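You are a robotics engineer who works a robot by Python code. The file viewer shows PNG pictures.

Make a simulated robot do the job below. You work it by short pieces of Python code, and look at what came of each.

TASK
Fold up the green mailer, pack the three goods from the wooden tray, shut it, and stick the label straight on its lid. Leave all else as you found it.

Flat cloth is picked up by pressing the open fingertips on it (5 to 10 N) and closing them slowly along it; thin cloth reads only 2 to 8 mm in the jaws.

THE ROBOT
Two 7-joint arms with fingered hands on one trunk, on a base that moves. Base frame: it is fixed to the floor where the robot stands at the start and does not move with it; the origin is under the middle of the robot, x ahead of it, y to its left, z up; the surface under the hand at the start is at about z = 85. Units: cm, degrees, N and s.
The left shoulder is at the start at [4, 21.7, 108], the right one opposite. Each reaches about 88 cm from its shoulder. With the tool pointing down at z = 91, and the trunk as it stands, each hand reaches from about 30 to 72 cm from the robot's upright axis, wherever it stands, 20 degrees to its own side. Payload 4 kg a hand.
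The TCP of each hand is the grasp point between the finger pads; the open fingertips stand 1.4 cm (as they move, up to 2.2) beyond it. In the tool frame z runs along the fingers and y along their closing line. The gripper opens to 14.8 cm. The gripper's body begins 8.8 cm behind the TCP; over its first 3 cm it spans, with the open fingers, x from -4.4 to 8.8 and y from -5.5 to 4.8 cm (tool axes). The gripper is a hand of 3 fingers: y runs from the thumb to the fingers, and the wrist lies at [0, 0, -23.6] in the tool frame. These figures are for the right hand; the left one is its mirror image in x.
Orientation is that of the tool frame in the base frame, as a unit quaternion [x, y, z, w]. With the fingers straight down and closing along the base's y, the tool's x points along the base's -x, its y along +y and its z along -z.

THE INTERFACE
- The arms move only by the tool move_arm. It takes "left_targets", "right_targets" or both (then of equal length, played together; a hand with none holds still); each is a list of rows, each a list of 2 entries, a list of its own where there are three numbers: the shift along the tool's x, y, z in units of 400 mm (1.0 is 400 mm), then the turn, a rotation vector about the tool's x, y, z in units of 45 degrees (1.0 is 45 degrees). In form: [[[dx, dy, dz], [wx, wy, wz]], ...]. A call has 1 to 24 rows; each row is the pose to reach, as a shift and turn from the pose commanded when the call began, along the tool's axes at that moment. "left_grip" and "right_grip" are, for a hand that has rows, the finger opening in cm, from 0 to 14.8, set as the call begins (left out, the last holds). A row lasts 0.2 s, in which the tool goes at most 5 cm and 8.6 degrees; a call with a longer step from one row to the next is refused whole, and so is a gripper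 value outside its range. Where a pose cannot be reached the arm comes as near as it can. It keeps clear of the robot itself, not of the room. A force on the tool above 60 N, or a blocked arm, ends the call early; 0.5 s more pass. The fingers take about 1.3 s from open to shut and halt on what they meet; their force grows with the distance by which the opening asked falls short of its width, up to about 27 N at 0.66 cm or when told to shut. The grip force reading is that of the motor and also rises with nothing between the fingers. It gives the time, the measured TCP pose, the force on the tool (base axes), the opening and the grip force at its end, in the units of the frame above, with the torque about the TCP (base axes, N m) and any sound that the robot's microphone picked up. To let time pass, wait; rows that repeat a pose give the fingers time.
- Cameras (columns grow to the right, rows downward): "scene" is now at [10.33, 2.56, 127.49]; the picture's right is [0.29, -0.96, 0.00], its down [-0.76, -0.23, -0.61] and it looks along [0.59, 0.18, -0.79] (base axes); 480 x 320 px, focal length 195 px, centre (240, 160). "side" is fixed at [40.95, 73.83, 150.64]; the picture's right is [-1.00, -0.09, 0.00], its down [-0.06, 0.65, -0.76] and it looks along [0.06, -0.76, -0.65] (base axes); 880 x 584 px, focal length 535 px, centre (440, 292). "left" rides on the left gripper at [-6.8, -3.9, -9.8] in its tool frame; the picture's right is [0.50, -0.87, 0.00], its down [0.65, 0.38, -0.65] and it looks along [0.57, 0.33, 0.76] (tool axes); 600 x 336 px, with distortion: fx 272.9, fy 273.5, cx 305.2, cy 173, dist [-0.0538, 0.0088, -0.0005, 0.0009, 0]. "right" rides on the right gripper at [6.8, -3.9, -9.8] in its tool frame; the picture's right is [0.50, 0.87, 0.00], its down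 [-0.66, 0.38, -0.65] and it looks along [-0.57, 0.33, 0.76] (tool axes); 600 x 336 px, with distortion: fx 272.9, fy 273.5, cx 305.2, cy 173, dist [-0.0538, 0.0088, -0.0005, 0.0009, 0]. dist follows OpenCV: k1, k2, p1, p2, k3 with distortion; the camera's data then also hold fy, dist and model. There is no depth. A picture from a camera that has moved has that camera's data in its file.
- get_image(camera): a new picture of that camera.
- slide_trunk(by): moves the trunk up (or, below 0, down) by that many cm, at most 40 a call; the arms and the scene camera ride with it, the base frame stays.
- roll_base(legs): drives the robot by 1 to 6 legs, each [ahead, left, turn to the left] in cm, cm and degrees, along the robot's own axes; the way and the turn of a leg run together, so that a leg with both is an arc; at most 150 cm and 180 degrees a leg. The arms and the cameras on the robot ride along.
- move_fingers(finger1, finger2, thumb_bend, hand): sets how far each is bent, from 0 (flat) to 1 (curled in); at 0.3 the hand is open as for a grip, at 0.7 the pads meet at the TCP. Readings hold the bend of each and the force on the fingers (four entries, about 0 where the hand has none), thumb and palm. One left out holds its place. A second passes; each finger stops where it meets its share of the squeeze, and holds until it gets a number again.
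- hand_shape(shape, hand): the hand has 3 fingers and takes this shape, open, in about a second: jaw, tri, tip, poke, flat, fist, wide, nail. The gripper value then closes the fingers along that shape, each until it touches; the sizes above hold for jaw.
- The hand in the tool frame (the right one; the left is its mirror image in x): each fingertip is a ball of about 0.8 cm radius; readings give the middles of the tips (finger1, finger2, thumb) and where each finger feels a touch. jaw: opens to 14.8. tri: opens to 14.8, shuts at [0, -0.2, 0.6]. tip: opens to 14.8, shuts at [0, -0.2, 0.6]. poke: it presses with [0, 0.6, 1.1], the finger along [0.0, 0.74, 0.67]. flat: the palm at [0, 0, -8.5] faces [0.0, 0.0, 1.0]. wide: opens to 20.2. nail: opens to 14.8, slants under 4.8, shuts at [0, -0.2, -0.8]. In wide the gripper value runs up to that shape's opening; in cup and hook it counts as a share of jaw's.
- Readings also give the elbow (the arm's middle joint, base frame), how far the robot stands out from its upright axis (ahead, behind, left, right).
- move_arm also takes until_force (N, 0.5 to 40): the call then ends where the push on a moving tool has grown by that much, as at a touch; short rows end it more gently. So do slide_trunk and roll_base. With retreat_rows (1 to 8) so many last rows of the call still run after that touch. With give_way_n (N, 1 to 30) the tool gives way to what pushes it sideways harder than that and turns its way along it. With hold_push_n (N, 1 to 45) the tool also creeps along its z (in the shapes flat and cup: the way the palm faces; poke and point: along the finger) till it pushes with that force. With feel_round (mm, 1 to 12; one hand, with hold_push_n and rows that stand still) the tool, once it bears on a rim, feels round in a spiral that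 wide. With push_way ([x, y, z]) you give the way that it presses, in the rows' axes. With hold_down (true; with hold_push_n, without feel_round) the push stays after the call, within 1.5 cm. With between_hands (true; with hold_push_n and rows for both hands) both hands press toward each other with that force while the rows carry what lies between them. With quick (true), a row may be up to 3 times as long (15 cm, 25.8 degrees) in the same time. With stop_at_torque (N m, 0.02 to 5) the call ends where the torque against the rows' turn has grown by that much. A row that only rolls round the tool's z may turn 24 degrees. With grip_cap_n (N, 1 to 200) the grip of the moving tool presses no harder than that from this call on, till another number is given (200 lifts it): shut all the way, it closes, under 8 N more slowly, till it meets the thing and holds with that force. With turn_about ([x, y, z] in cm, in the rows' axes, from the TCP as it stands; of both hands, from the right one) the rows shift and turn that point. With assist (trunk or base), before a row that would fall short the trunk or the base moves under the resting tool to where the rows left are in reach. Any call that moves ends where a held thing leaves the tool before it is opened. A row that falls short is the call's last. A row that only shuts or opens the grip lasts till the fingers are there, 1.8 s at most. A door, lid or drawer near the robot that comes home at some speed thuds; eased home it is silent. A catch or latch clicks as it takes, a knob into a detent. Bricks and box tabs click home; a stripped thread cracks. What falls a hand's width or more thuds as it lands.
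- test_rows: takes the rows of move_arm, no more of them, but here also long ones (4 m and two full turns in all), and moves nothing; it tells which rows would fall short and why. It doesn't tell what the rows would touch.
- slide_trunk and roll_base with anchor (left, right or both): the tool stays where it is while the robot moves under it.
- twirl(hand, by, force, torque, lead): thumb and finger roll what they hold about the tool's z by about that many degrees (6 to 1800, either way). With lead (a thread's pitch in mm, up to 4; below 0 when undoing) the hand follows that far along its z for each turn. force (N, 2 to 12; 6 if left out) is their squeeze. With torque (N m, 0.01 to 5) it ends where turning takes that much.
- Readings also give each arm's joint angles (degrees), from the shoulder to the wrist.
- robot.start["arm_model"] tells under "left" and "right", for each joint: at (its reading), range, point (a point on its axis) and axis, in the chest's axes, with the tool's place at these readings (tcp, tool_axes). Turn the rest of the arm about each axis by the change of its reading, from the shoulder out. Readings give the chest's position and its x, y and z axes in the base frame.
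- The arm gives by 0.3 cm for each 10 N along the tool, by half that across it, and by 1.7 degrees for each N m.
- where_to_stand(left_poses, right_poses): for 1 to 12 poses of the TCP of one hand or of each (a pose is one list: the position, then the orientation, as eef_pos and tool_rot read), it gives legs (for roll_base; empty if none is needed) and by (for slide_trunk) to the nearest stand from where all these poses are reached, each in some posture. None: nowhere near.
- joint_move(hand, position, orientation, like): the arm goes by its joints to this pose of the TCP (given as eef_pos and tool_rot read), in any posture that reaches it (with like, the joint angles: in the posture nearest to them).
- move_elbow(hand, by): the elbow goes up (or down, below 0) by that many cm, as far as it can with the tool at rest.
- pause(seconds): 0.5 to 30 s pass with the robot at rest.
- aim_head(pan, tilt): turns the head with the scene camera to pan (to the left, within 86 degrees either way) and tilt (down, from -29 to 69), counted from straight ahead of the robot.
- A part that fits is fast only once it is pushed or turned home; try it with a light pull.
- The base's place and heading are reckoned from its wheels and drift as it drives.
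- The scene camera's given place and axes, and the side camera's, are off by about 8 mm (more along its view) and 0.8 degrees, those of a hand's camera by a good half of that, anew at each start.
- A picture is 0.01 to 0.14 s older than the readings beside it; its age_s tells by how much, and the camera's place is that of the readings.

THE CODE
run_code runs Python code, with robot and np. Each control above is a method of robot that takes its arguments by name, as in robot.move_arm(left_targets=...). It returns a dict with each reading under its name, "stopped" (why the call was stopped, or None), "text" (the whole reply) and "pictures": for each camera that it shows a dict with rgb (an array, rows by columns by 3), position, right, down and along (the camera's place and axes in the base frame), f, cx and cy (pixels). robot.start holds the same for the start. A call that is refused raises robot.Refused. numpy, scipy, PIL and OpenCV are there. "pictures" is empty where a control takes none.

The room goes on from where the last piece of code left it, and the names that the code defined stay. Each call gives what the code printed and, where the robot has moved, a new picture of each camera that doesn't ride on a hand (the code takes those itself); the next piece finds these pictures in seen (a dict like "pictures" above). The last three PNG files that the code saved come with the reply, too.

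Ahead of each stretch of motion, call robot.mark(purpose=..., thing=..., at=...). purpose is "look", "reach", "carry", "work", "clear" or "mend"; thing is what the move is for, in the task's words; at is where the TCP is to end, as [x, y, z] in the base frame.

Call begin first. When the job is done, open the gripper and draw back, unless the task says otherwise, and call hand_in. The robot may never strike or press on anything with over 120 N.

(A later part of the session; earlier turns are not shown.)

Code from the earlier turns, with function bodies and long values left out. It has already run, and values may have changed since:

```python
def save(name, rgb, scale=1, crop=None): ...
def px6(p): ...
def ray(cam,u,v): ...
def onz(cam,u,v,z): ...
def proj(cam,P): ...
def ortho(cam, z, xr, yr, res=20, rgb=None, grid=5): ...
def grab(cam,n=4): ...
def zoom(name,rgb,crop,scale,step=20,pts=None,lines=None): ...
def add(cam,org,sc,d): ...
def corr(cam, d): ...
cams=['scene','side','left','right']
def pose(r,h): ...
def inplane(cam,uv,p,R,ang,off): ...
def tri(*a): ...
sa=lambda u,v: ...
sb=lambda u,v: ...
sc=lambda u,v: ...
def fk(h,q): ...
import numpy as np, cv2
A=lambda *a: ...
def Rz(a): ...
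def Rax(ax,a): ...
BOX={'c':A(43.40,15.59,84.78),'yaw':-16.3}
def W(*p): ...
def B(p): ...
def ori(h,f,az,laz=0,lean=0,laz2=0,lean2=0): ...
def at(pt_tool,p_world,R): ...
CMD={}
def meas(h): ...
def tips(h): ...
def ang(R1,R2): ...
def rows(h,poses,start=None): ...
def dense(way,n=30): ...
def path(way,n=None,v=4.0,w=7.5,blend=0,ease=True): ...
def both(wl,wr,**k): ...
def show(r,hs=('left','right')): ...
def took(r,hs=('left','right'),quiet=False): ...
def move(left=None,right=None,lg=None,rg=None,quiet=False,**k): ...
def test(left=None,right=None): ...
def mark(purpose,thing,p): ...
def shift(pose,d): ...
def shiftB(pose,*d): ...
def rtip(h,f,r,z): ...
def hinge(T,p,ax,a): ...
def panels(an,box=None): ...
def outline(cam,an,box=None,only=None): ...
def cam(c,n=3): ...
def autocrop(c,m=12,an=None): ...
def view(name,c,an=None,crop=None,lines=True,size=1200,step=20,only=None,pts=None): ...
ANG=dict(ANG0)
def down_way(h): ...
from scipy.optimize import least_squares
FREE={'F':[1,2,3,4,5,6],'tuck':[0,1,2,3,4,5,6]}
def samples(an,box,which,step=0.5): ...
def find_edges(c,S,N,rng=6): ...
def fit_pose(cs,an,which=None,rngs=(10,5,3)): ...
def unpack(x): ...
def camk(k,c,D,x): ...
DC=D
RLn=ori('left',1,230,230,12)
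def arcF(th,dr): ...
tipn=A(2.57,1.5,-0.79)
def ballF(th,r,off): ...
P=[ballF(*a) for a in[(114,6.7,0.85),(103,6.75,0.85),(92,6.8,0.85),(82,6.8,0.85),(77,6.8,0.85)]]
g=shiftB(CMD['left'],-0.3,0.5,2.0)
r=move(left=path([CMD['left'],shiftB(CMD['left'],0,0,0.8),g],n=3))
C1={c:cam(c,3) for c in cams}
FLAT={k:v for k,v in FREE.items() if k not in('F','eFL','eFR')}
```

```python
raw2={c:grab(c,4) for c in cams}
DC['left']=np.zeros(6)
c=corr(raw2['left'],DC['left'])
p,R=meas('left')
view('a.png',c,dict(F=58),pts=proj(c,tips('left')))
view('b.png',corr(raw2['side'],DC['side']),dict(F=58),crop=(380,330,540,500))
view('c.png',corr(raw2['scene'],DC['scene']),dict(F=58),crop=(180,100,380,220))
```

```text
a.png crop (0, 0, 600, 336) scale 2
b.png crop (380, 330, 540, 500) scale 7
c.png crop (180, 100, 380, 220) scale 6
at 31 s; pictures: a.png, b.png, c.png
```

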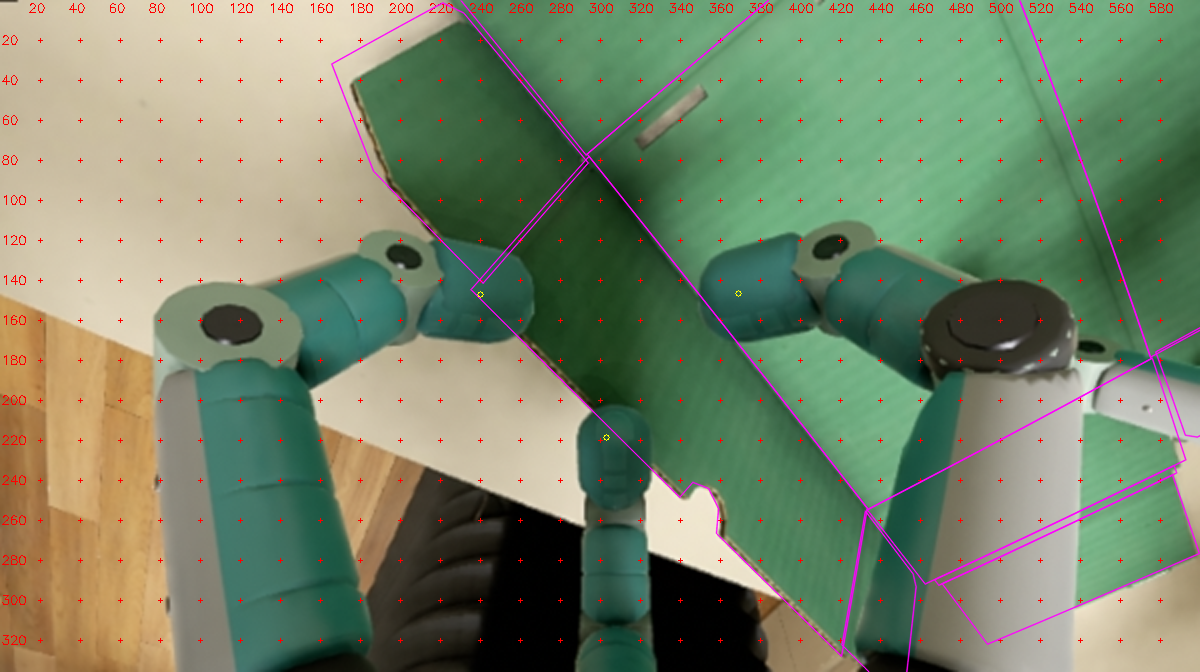

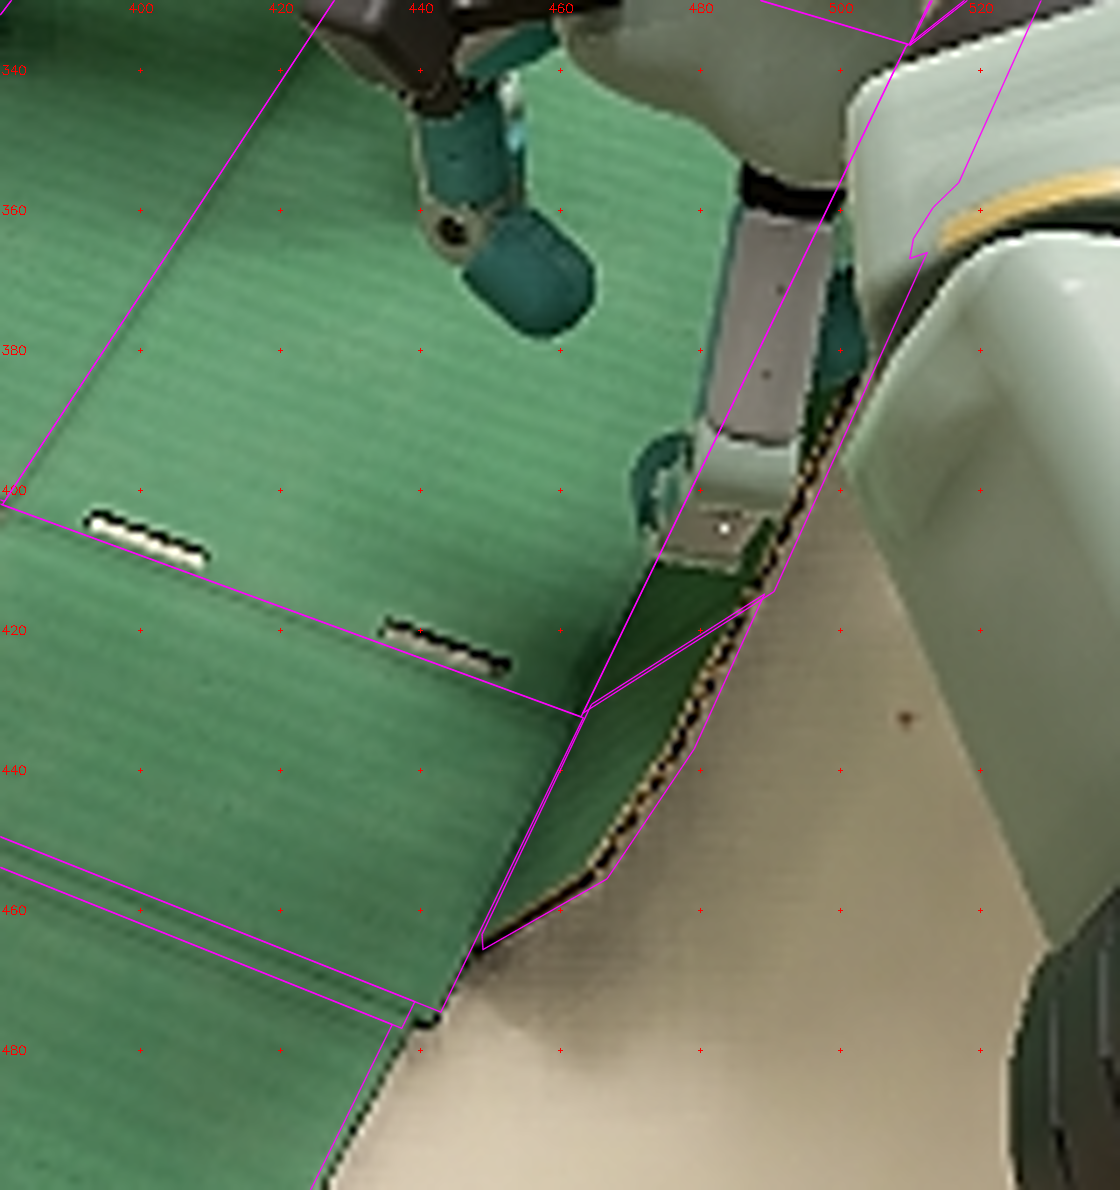

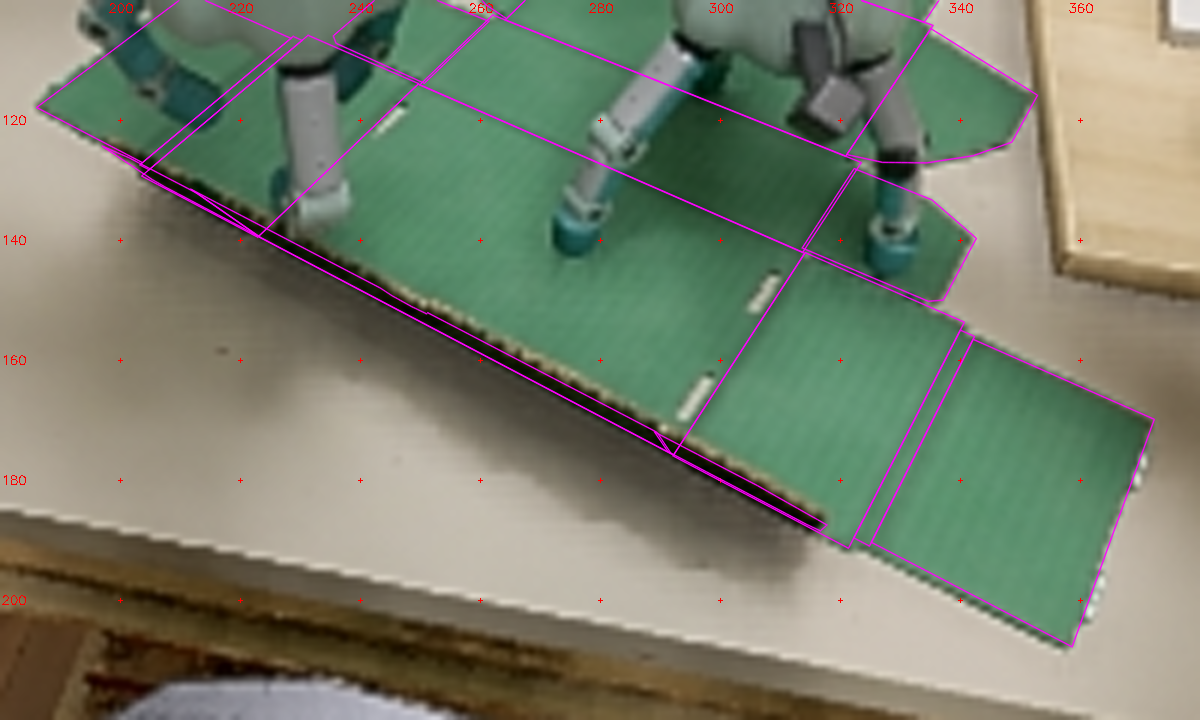

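```python
ANG['F']=60
pn=panels(ANG); T=tips('left')
pp=[(pn['eFL'][0][3],(351,83)),(pn['eFL'][0][4],(389,178)),(pn['F'][0][2],(685,497)),(pn['F'][0][6],(722,533)),(W(-4.9,10.27,0.15),(641,145)),(W(-2.2,10.27,0.15),(704,92)),(W(-6.85,10.75,.15),(588,160)),(T[1],(614,440)),(T[0],(492,296)),(T[2],(742,296))]
def res(d):
    c=corr(raw2['left'],d)
    return np.concatenate([(proj(c,P)[0]-np.array(uv)/2)/2.0 for P,uv in pp]+[d[:3]/0.3,d[3:]/0.35])
s=least_squares(res,np.zeros(6)); print(s.x,s.fun[:20]*2); DC['left']=s.x
tp=A(0,0,0.6)
RRp=ori('right',2,-90,-90,55)
def thumbB(th,s_,Y,off=0.9,R=None):
    t=np.radians(th); e=A(np.cos(t),0,np.sin(t)); n=A(np.sin(t),0,-np.cos(t))
    return at(tp,W(A(6.8,Y,0.1)+s_*e+off*n),RRp if R is None else R)
Rwait=at(tp,W(21,-19,4.2),RRp)
seq=[shift(CMD['right'],(0,0,4)),Rwait,at(tp,W(21,-13.3,4.2),RRp)]+[thumbB(th,15.3,-13.3) for th in(20,40,60,80,100,120,140,160)]
test(right=path([CMD['right']]+seq[:2],n=10)+seq[2:])
```

```text
[-0.14 -0.01 -0.56  0.45  0.03  0.11] [-0.59 -3.48  0.98  0.43  1.02 -0.15  0.42 -0.28  0.14 -2.63  0.46 -2.61  0.82  2.57 -1.03 -0.82  0.44  2.92 -2.03  2.13]
every row is in reach
right fingertips at the last pose, as now bent (base frame): [[27.2, 9.6, 93.6], [40.0, 5.3, 93.6], [31.4, 1.1, 84.1]]
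at 31 s; pictures: scene, side
```

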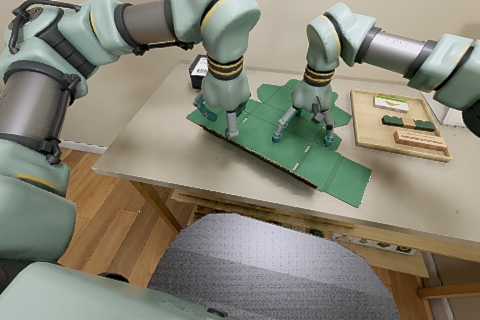

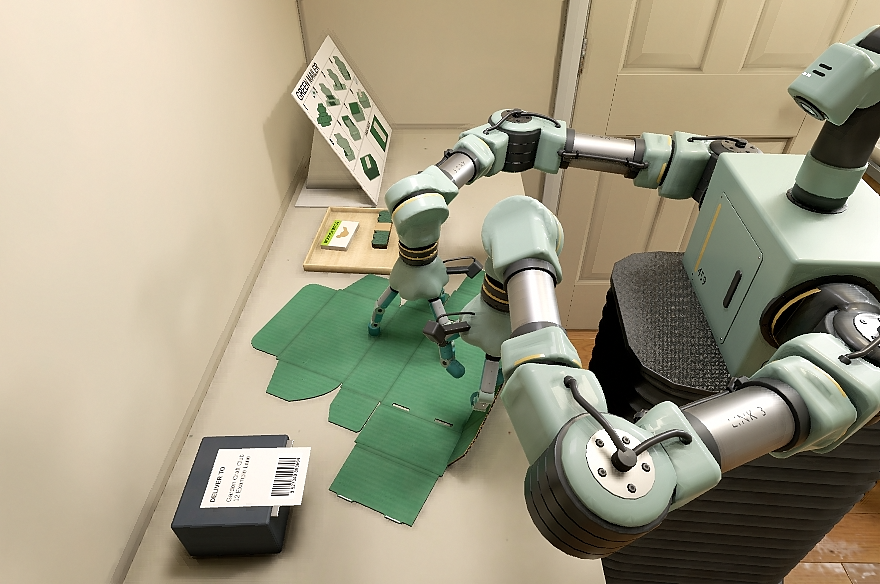

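```python
Rwait=at(tp,W(21,-18.6,4.6),RRp)
g=shiftB(CMD['right'],1,-1,4.5)
mark('reach','green mailer',Rwait[0])
move(right=path([CMD['right'],shift(CMD['right'],(0,0,1.5)),g],n=2),quiet=True)
r=took(robot.hand_shape(shape='poke',hand='right'),('right',)); print(r['right_fingertips'],r['right_bend'])
def edgeF(th,dx=0.5,dz=0.72):
    t=np.radians(th); return at(tipn,W(-6.8-7.2*np.cos(t)+dx,5.6,0.1+7.2*np.sin(t)+dz),RLn)
pr=path([CMD['right'],shift(Rwait,(0,0,3)),Rwait],blend=2)
pl=path([CMD['left'],edgeF(60,0.5,1.0)],n=len(pr))
r=move(pl,pr); print(r['right_elbow'])
C1={c:cam(c,2) for c in cams}
view('a.png',C1['right']); view('b.png',C1['side'],crop=(300,150,480,330),lines=False)
```

```text
t 33.5 stopped: None
  right tcpB [ 8.78 -6.69  5.34] F_B [-0.07  0.82 -0.3 ] open 0.0 gf 0.1 ff [0.0, 0.0, 0.0, 0.0, 0.0, 0.0] q [99.3, 12.2, -91.3, 75.3, -118.6, 113.3, 134.7]
     tipsB [[7.16, -5.8, 8.48], [10.4, -5.78, 8.44], [8.73, -6.32, 4.82]]
[[1.62, 0.91, -3.13], [-1.62, 0.91, -3.11], [0.04, 0.37, 0.52]] [0.78, 0.78, 0.93]
t 36.7 stopped: None
  left tcpB [-7.9   7.91  7.17] F_B [0.21 0.6  0.  ] open 4.23 gf 0.1 ff [0.0, 0.1, 0.0, 0.0, 0.0, 0.0] q [96.3, 36.3, -80.2, 120.8, -138.3, 132.1, 7.1]
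     tipsB [[-9.11, 10.57, 8.36], [-9.92, 5.52, 7.29], [-5.03, 7.27, 8.26]]
  right tcpB [ 20.68 -19.08   4.08] F_B [ 0.19 -0.25  1.  ] open 0.0 gf 0.0 ff [0.0, 0.0, 0.1, 0.1, 0.0, 0.1] q [67.4, 44.8, -55.4, 77.5, -91.6, 76.7, 108.7]
     tipsB [[19.1, -21.15, 6.63], [22.33, -21.18, 6.65], [20.69, -18.6, 3.82]]
  + left joints allow a turn about the tool's z of : [200.0, -180.0]
  + right joints allow a turn about the tool's z of : [60.0, -280.0]
[25.25, -36.15, 97.59]
a.png crop (0, 0, 600, 336) scale 2
b.png crop (300, 150, 480, 330) scale 6
at 37 s; pictures: scene, side, a.png, b.png
```

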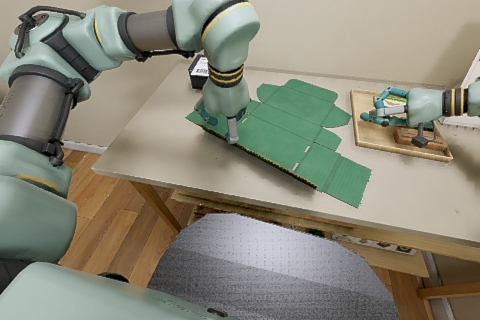

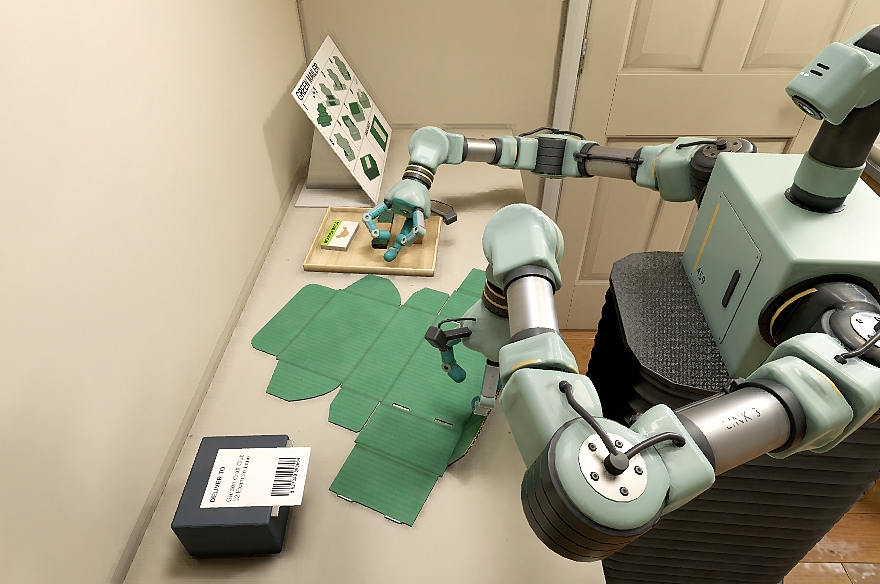

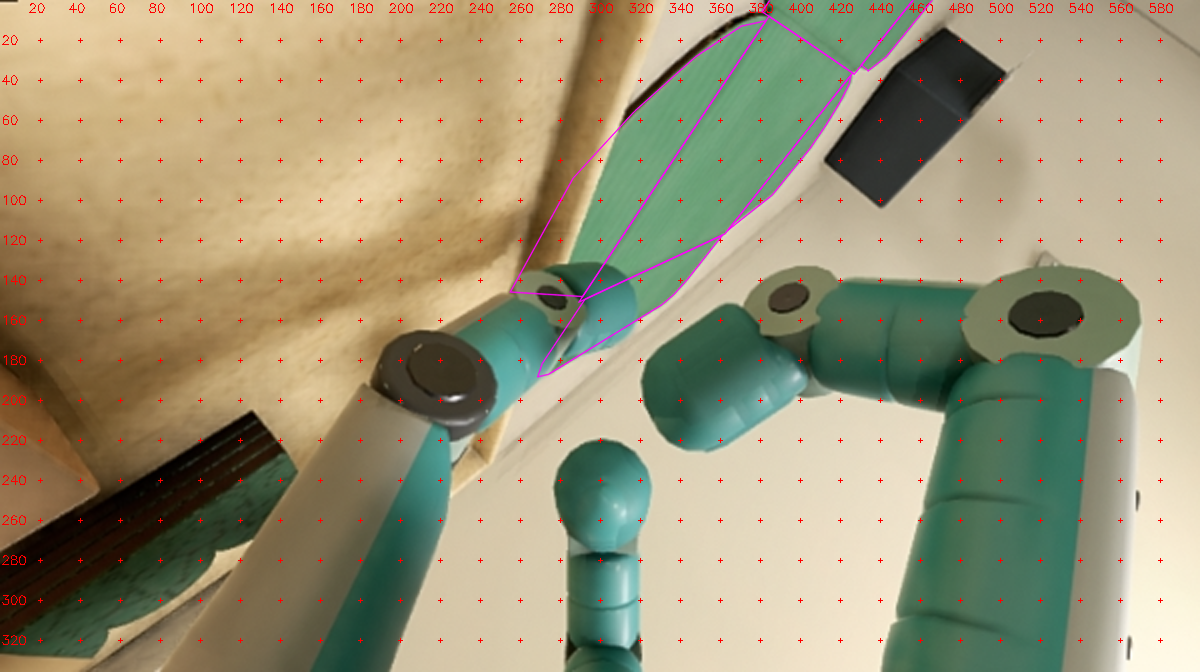

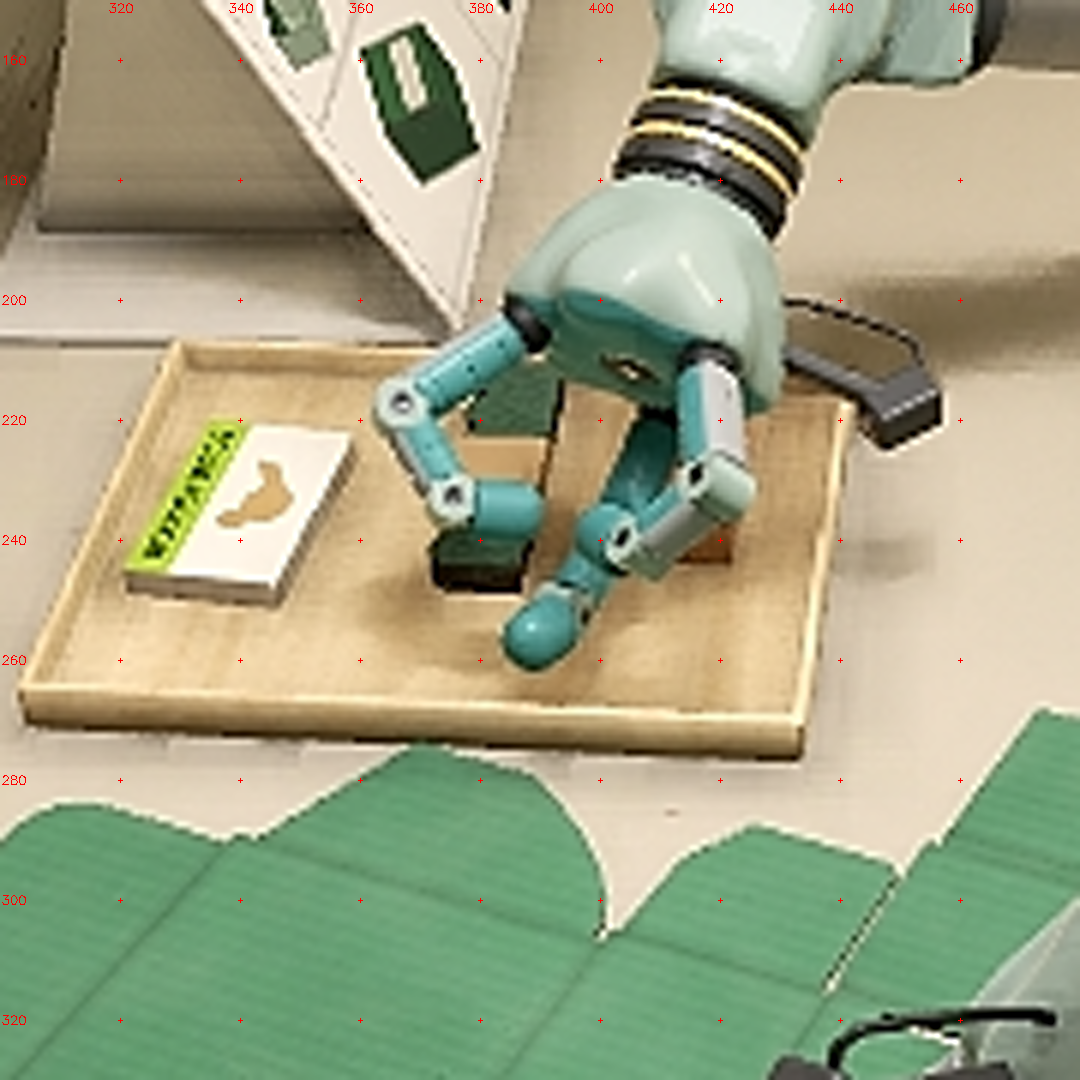

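```python
lib4=r'''
def move(left=None,right=None,lg=None,rg=None,quiet=False,**k):
    a=dict(k); hs=[]
    if left is not None: a['left_targets']=rows('left',left); hs.append('left')
    if right is not None: a['right_targets']=rows('right',right); hs.append('right')
    if lg is not None: a['left_grip']=lg
    if rg is not None: a['right_grip']=rg
    r=took(robot.move_arm(**a),hs,quiet)
    for h,P in(('left',left),('right',right)):
        if P is None: continue
        m=meas(h); free=sum(r[h+'_finger forces'])<1.0 and np.linalg.norm(r[h+'_ft_force'])<2.5
        err=np.linalg.norm(m[0]-P[-1][0])
        if r['stopped'] or 'hold_push_n' in k or 'give_way_n' in k or err>0.8 or (free and err>0.22): CMD[h]=m
        else: CMD[h]=P[-1]
        if not quiet: print('  ',h,'err',(m[0]-P[-1][0])@Rz(BOX['yaw']),round(ang(m[1],P[-1][1]),1),'elbow',r[h+'_elbow'])
    return r
def look(n=2):
    global C1
    C1={c:cam(c,n) for c in cams}; return C1
'''
open('lib4.py','w').write(lib4); exec(lib4)
P=[edgeF(th,dx,dz) for th,dx,dz in[(57,0.5,0.7),(50,0.5,0.7),(41,0.55,0.72),(32,0.6,0.74),(23,0.65,0.76),(16,0.7,0.76),(12,0.75,0.76)]]
mark('work','green mailer',P[-1][0])
r=move(left=P)
look()
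view('a.png',C1['right'],lines=False); view('b.png',C1['side'],dict(F=12),crop=(235,240,560,540)); view('c.png',C1['scene'],dict(F=12))
```

```text
t 38.6 stopped: None
  left tcpB [-10.98   7.95   2.26] F_B [-0.54  0.34  0.9 ] open 4.23 gf 0.1 ff [0.0, 1.4, 0.0, 0.1, 0.0, 0.0] q [89.9, 39.2, -81.5, 129.4, -142.1, 129.6, 13.8]
     tipsB [[-12.19, 10.62, 3.44], [-13.01, 5.57, 2.38], [-8.11, 7.31, 3.35]]
  + left_touch : [None, [2.69, 2.09, -0.17], None]
  + left joints allow a turn about the tool's z of : [210.0, -170.0]
   left err [ 0.15 -0.02  0.06] 0.4 elbow [29.09, 51.5, 106.8]
a.png crop (0, 0, 600, 336) scale 2
b.png crop (235, 240, 560, 540) scale 3
c.png crop (173, 67, 384, 219) scale 5
at 39 s; pictures: scene, side, a.png, b.png, c.png
```

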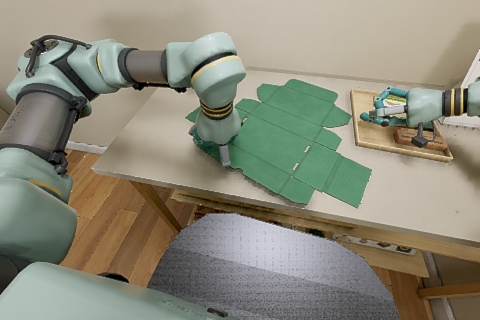

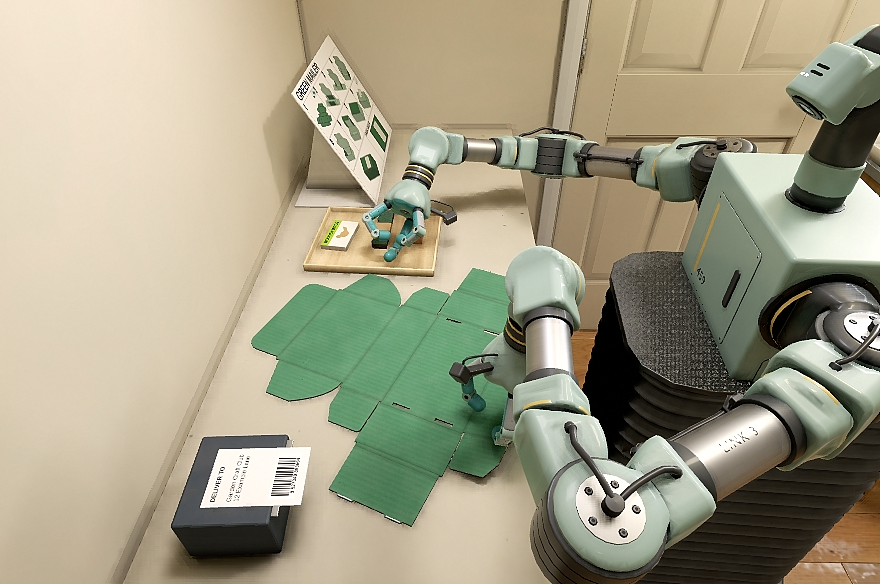

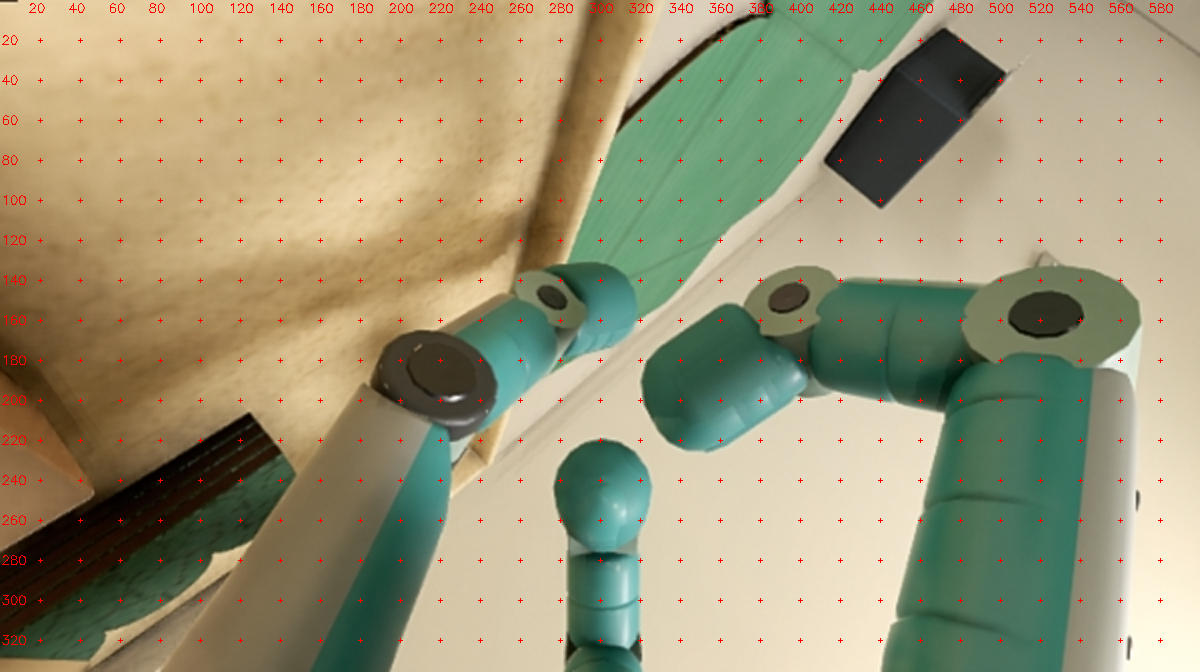

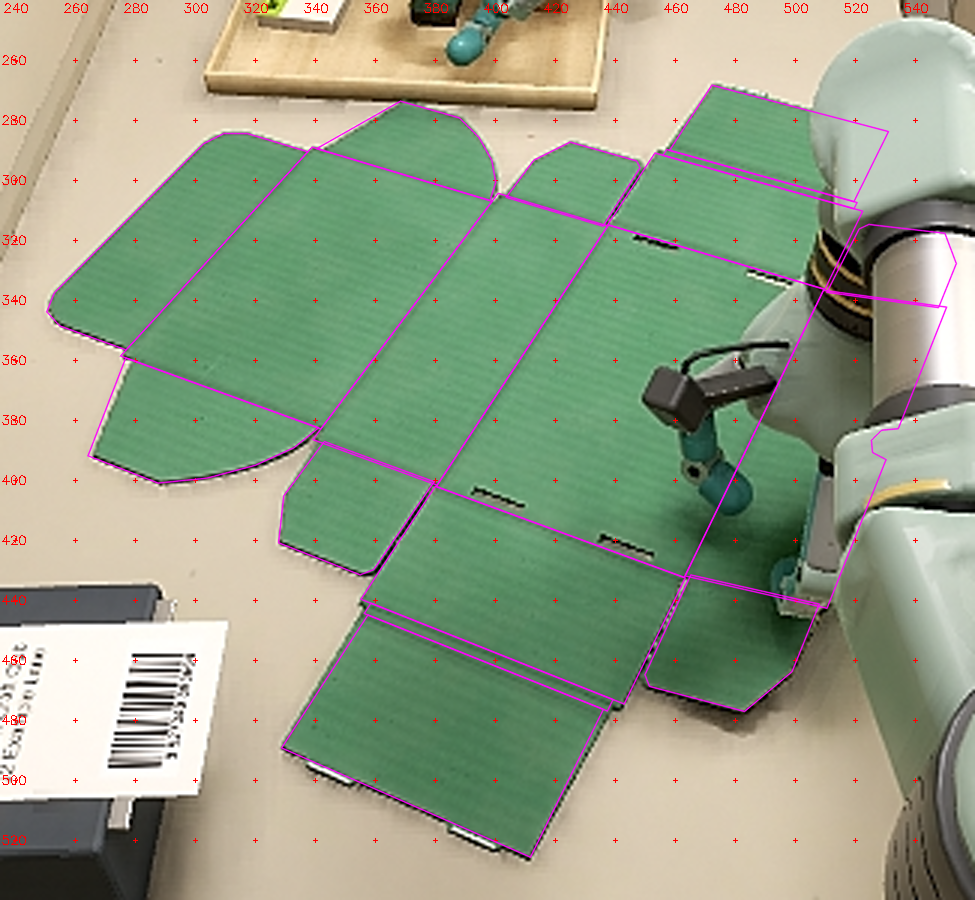

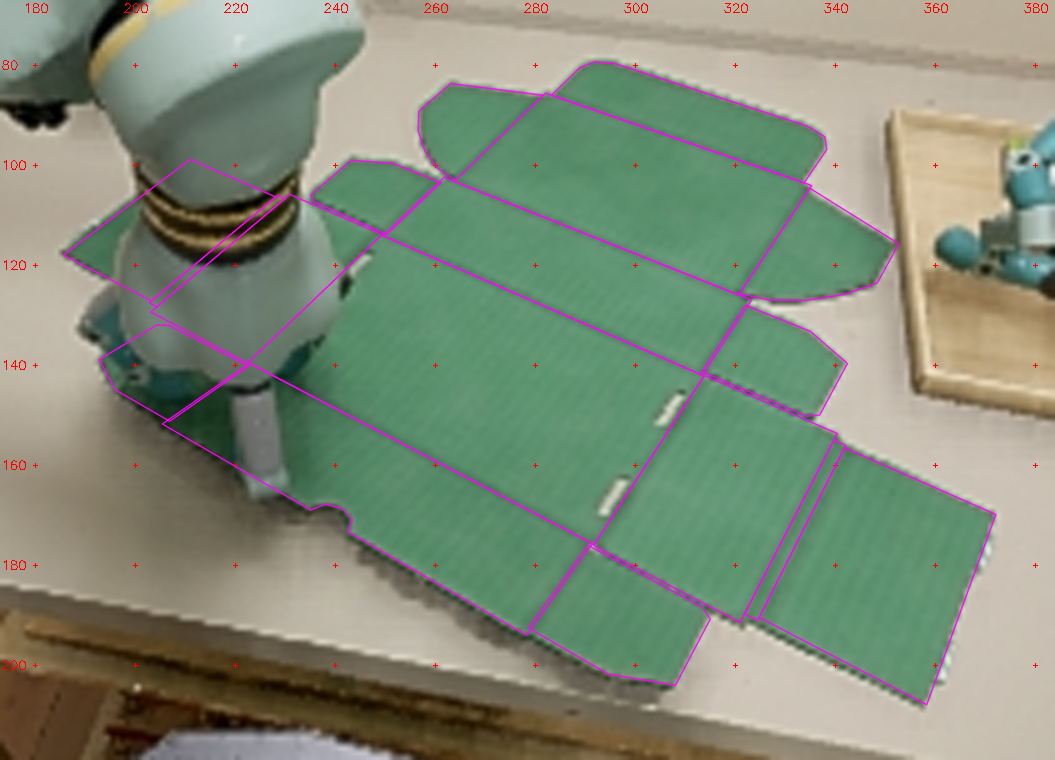

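```python
g=shiftB(CMD['left'],-0.15,0,-1.35)
mark('work','green mailer',g[0])
r=move(left=path([CMD['left'],g],n=3))
look()
view('a.png',C1['right'],lines=False); view('b.png',C1['side'],dict(F=0),crop=(235,240,560,540)); view('c.png',C1['scene'],dict(F=0))
```

```text
t 39.5 stopped: None
  left tcpB [-11.19   8.05   1.  ] F_B [-0.73 -0.04  3.  ] open 4.21 gf 0.0 ff [0.0, 2.7, 0.0, 0.0, 0.1, 0.0] q [88.3, 39.4, -82.3, 130.0, -143.5, 128.6, 14.7]
     tipsB [[-12.4, 10.71, 2.18], [-13.08, 5.65, 1.14], [-8.33, 7.4, 2.09]]
  + left_touch : [None, [2.82, 1.46, -0.04], None]
  + left joints allow a turn about the tool's z of : [210.0, -170.0]
   left err [0.09 0.08 0.15] 0.4 elbow [29.0, 51.63, 106.06]
a.png crop (0, 0, 600, 336) scale 2
b.png crop (235, 240, 560, 540) scale 3
c.png crop (173, 67, 384, 219) scale 5
at 39 s; pictures: scene, side, a.png, b.png, c.png
```

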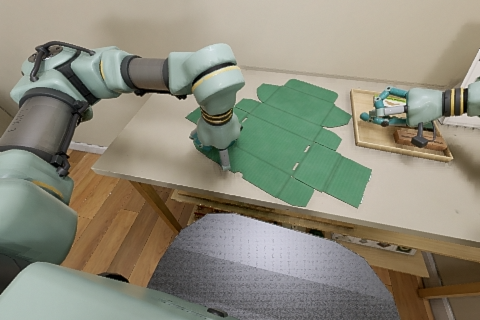

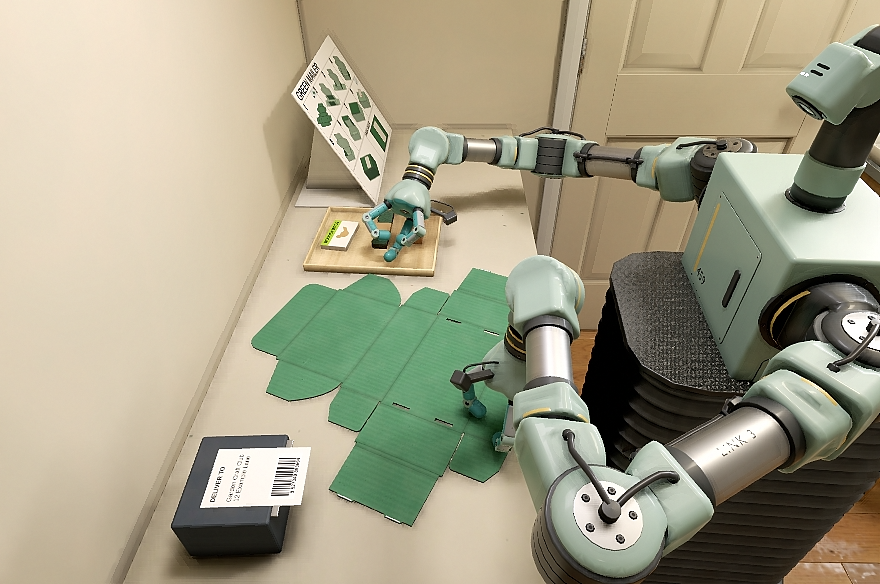

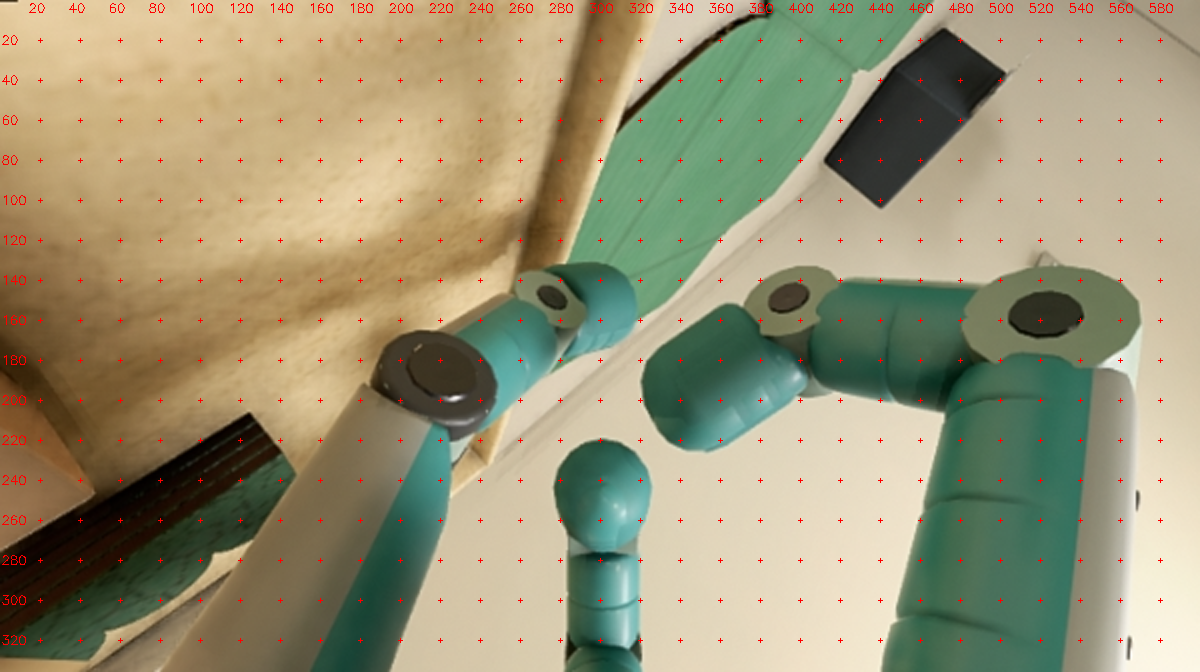

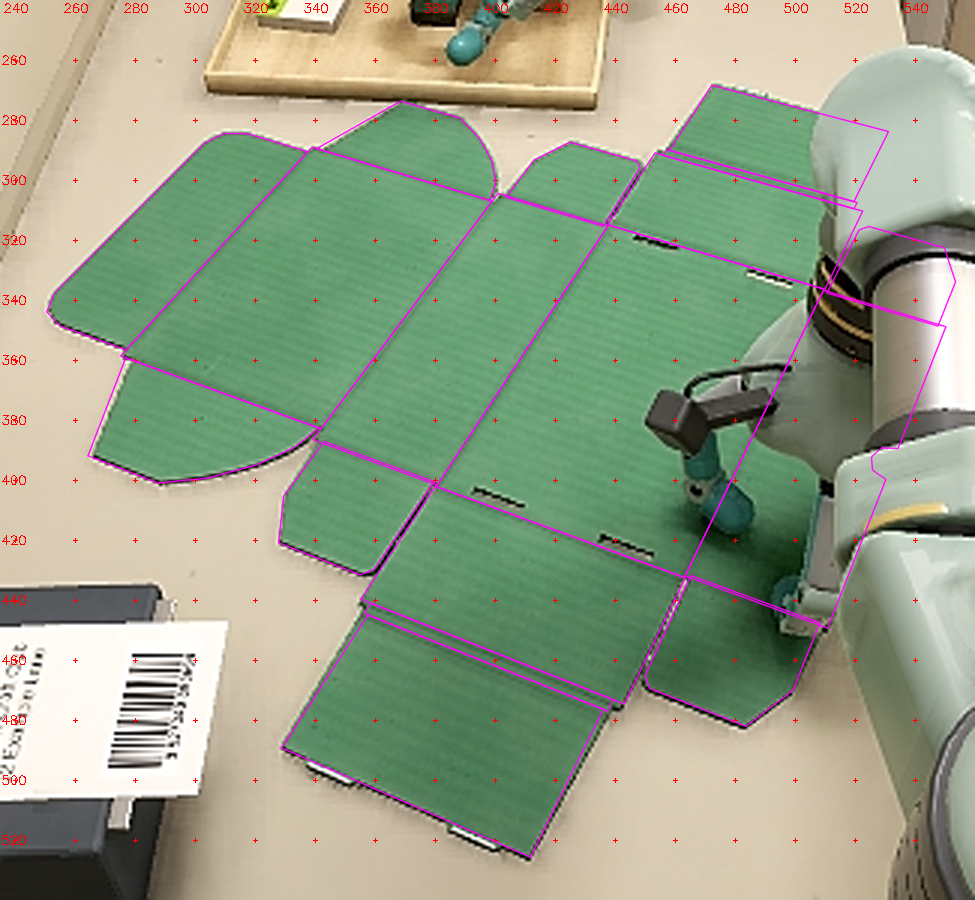

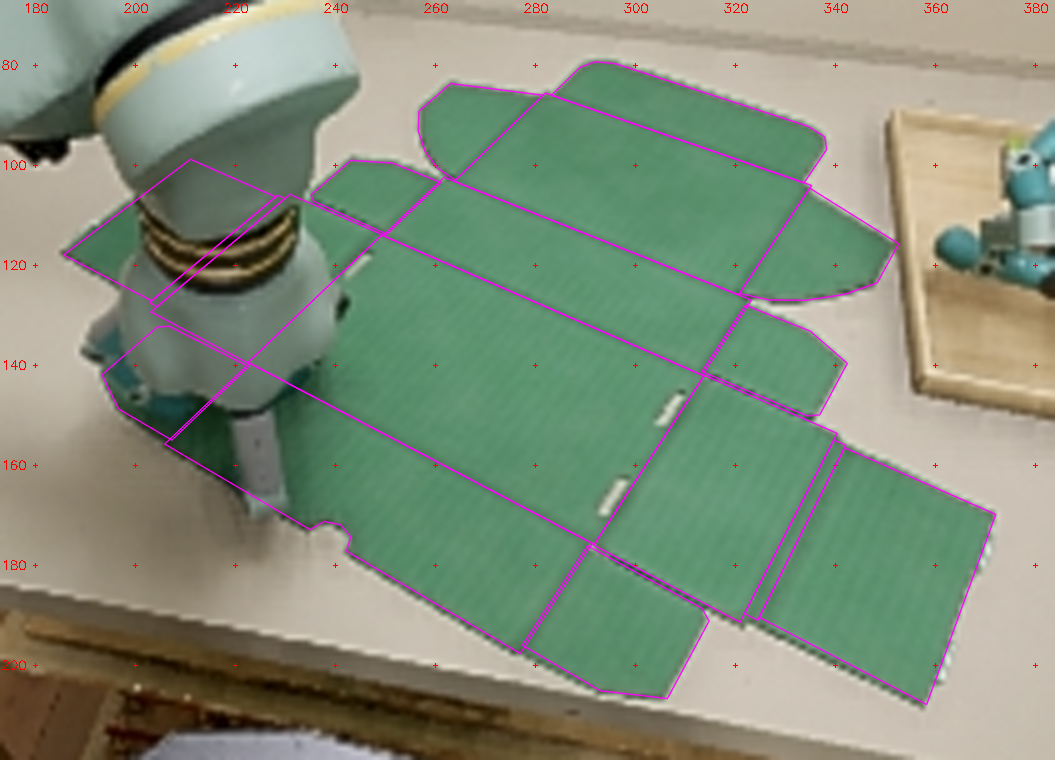

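```python
RLh=ori('left',0,210)
Lh=(W(-1.0,1.0,1.75),RLh)
P=[edgeF(th,0.75,0.9) for th in(10,28,48)]
mid=(W(-4.5,4.0,9.6),ori('left',1,270,270,4))
P2=path([P[-1],edgeF(62,1.6,2.0),mid,(W(-1.0,1.0,8.0),ori('left',1,305)),(W(-1.0,1.0,3.5),RLh),Lh],blend=1.5,w=8)
print(len(P2)); t=test(left=P+P2)
if 'short' not in t['text']:
    mark('reach','green mailer',Lh[0])
    move(left=P+P2[:1],quiet=True)
    r=move(left=P2[1:],lg=9.4)
    look()
    BOX.update(fit_pose([C1[c] for c in('side','scene')],ANG,FLAT,rngs=(6,3)))
    view('a.png',C1['left'],dict(F=50)); view('b.png',C1['side'],dict(F=50),crop=(380,330,540,500))
```

```text
15
every row is in reach
left fingertips at the last pose, as now bent (base frame): [[40.8, 16.2, 87.4], [45.8, 14.6, 87.5], [44.7, 19.6, 87.5]]
t 44.1 stopped: None
  left tcpB [-1.17  0.96  1.75] F_B [-0.03 -0.54  0.  ] open 9.34 gf 0.2 ff [0.0, 0.1, 0.0, 0.0, 0.0, 0.1] q [86.1, 23.1, -75.4, 100.2, -138.6, 129.9, 100.6]
     tipsB [[-5.91, -1.82, 1.21], [3.61, -1.8, 1.11], [-1.21, 6.52, 1.2]]
  + left joints allow a turn about the tool's z of : [290.0, -90.0]
   left err [-0.17 -0.04  0.  ] 0.0 elbow [33.56, 42.36, 104.67]
fit [ 44.16  15.6  -19.37] n [169, 197] rms 0.59
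a.png crop (0, 0, 600, 336) scale 2
b.png crop (380, 330, 540, 500) scale 7
at 44 s; pictures: scene, side, a.png, b.png
```

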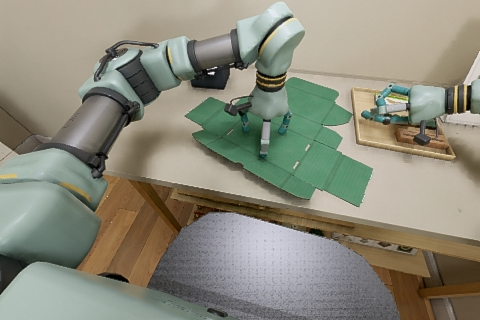

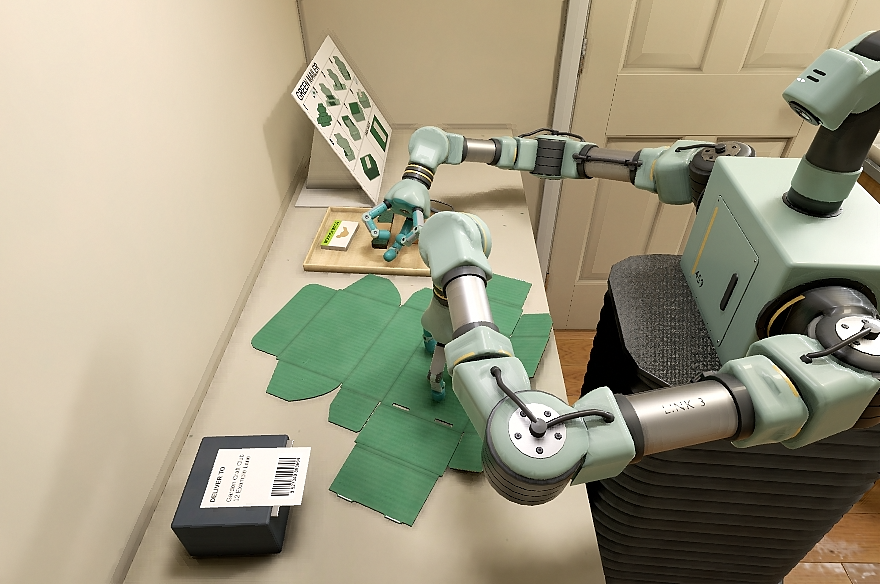

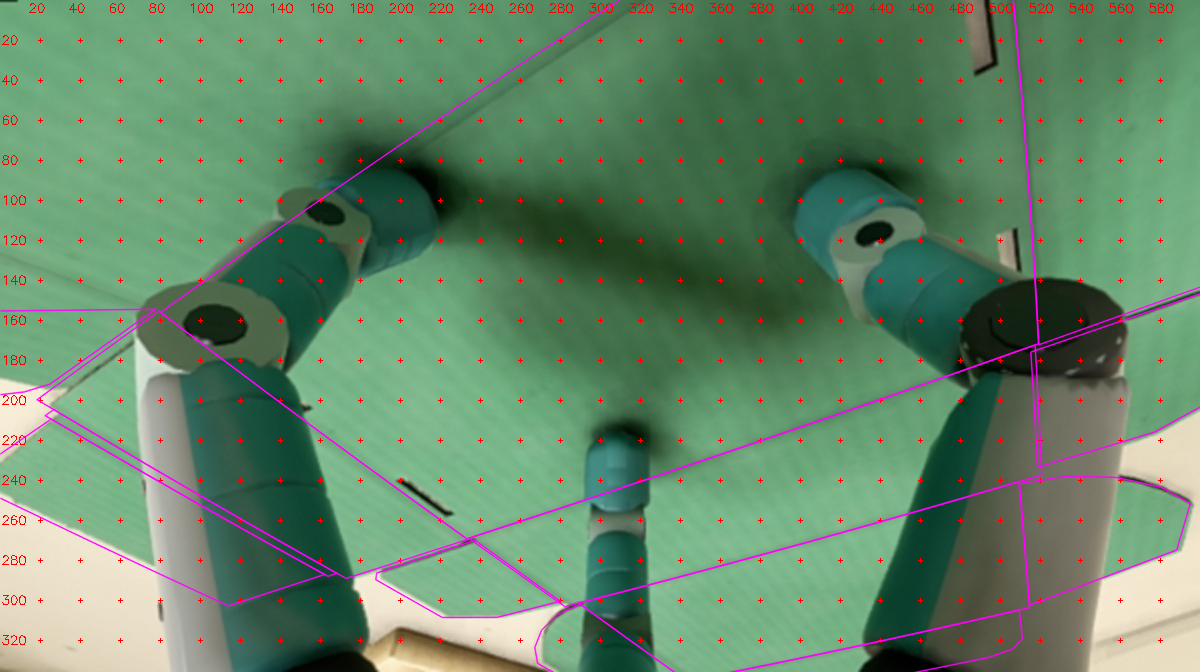

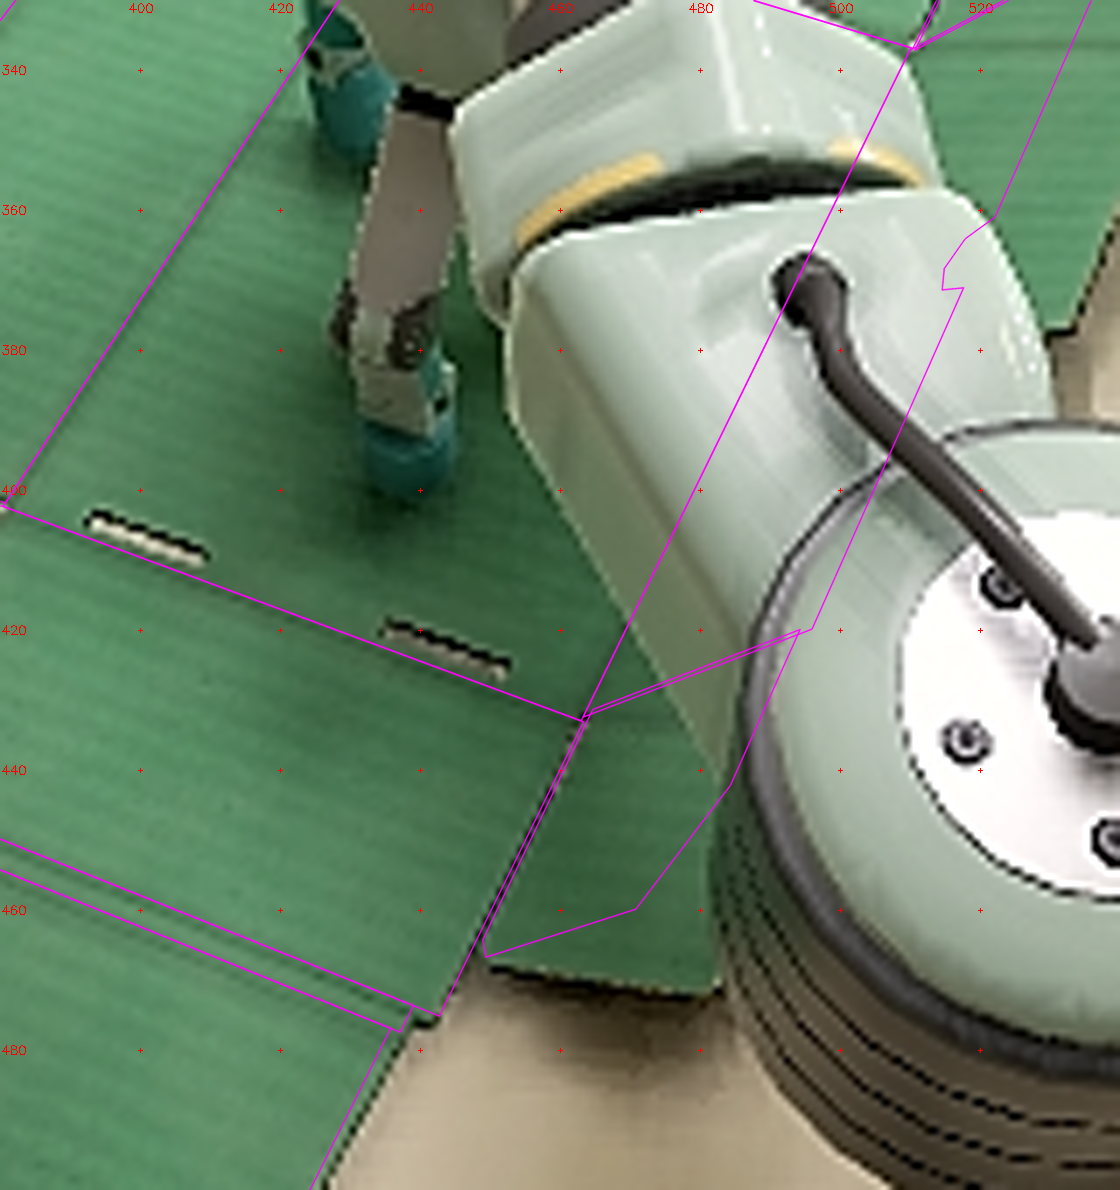

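```python
ANG['F']=24
tp=A(0.04,0.37,0.52)
old=dict(c=BOX['c'].copy(),yaw=BOX['yaw'])
new=dict(c=A(39.0,17.0,85.0),yaw=-8.0)
def carry(pose,a,b):
    R=Rz(b['yaw']-a['yaw']); return (b['c']+R@(pose[0]-a['c']),R@pose[1])
Ld=(CMD['left'][0]*A(1,1,0)+A(0,0,86.3),CMD['left'][1])
Ln=carry(Ld,old,new)
BOX.update(new)
RRn=ori('right',2,-80,-80,18)
print([B(p).round(1) for p in panels(ANG)['dR'][0]])
def ballB(th,r,off,Y=-14.0,R=None):
    t=np.radians(th); e=A(np.cos(t),0,np.sin(t)); n=A(np.sin(t),0,-np.cos(t))
    return at(tp,W(A(6.8,Y,0.1)+r*e+off*n),RRn if R is None else R)
Rpre=at(tp,W(26.7,-14.5,1.8),RRn)
pr=path([CMD['right'],shift(Rpre,(0,0,3.5)),Rpre],blend=1.5)
pl=[Ld,Ld]+path([Ld,Ln],n=len(pr)-2)
seq=[ballB(th,19,0) for th in(3,20,40,60,85)]
t=test(pl+[Ln]*5,pr+seq)
t=test(right=pr+seq+[ballB(th,18.3,0.8) for th in(110,135,150,165)])
BOX.update(old)
```

```text
[array([14.3, -9.8,  0.1]), array([ 14.8, -11.5,   0.1]), array([ 16. , -13.3,   0.1]), array([ 17.8, -15. ,   0.1]), array([ 19.9, -16.3,   0.1]), array([ 24.3, -16.3,   0.1]), array([26.8, -9.8,  0.1])]
right hand would fall short: row 7, 8 (row 7: the arm is stretched; short by 0.8 cm and 2.0 degrees; another posture of the arm reaches the last pose; with assist the robot looks for a place from which the rows are in reach)
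left fingertips at the last pose, as now bent (base frame): [[33.0, 15.9, 85.8], [42.6, 14.8, 85.8], [38.9, 23.5, 85.7]]
right fingertips at the last pose, as now bent (base frame): [[44.0, 1.1, 107.8], [47.2, 1.2, 107.8], [45.6, 1.4, 103.9]]
right hand would fall short: row 7, 8 (row 7: the arm is stretched; short by 0.8 cm and 2.0 degrees; another posture of the arm reaches the last pose; with assist the robot looks for a place from which the rows are in reach)
right fingertips at the last pose, as now bent (base frame): [[25.1, 3.7, 94.3], [28.3, 3.8, 94.3], [26.7, 4.1, 90.5]]
at 44 s; pictures: scene, side
```

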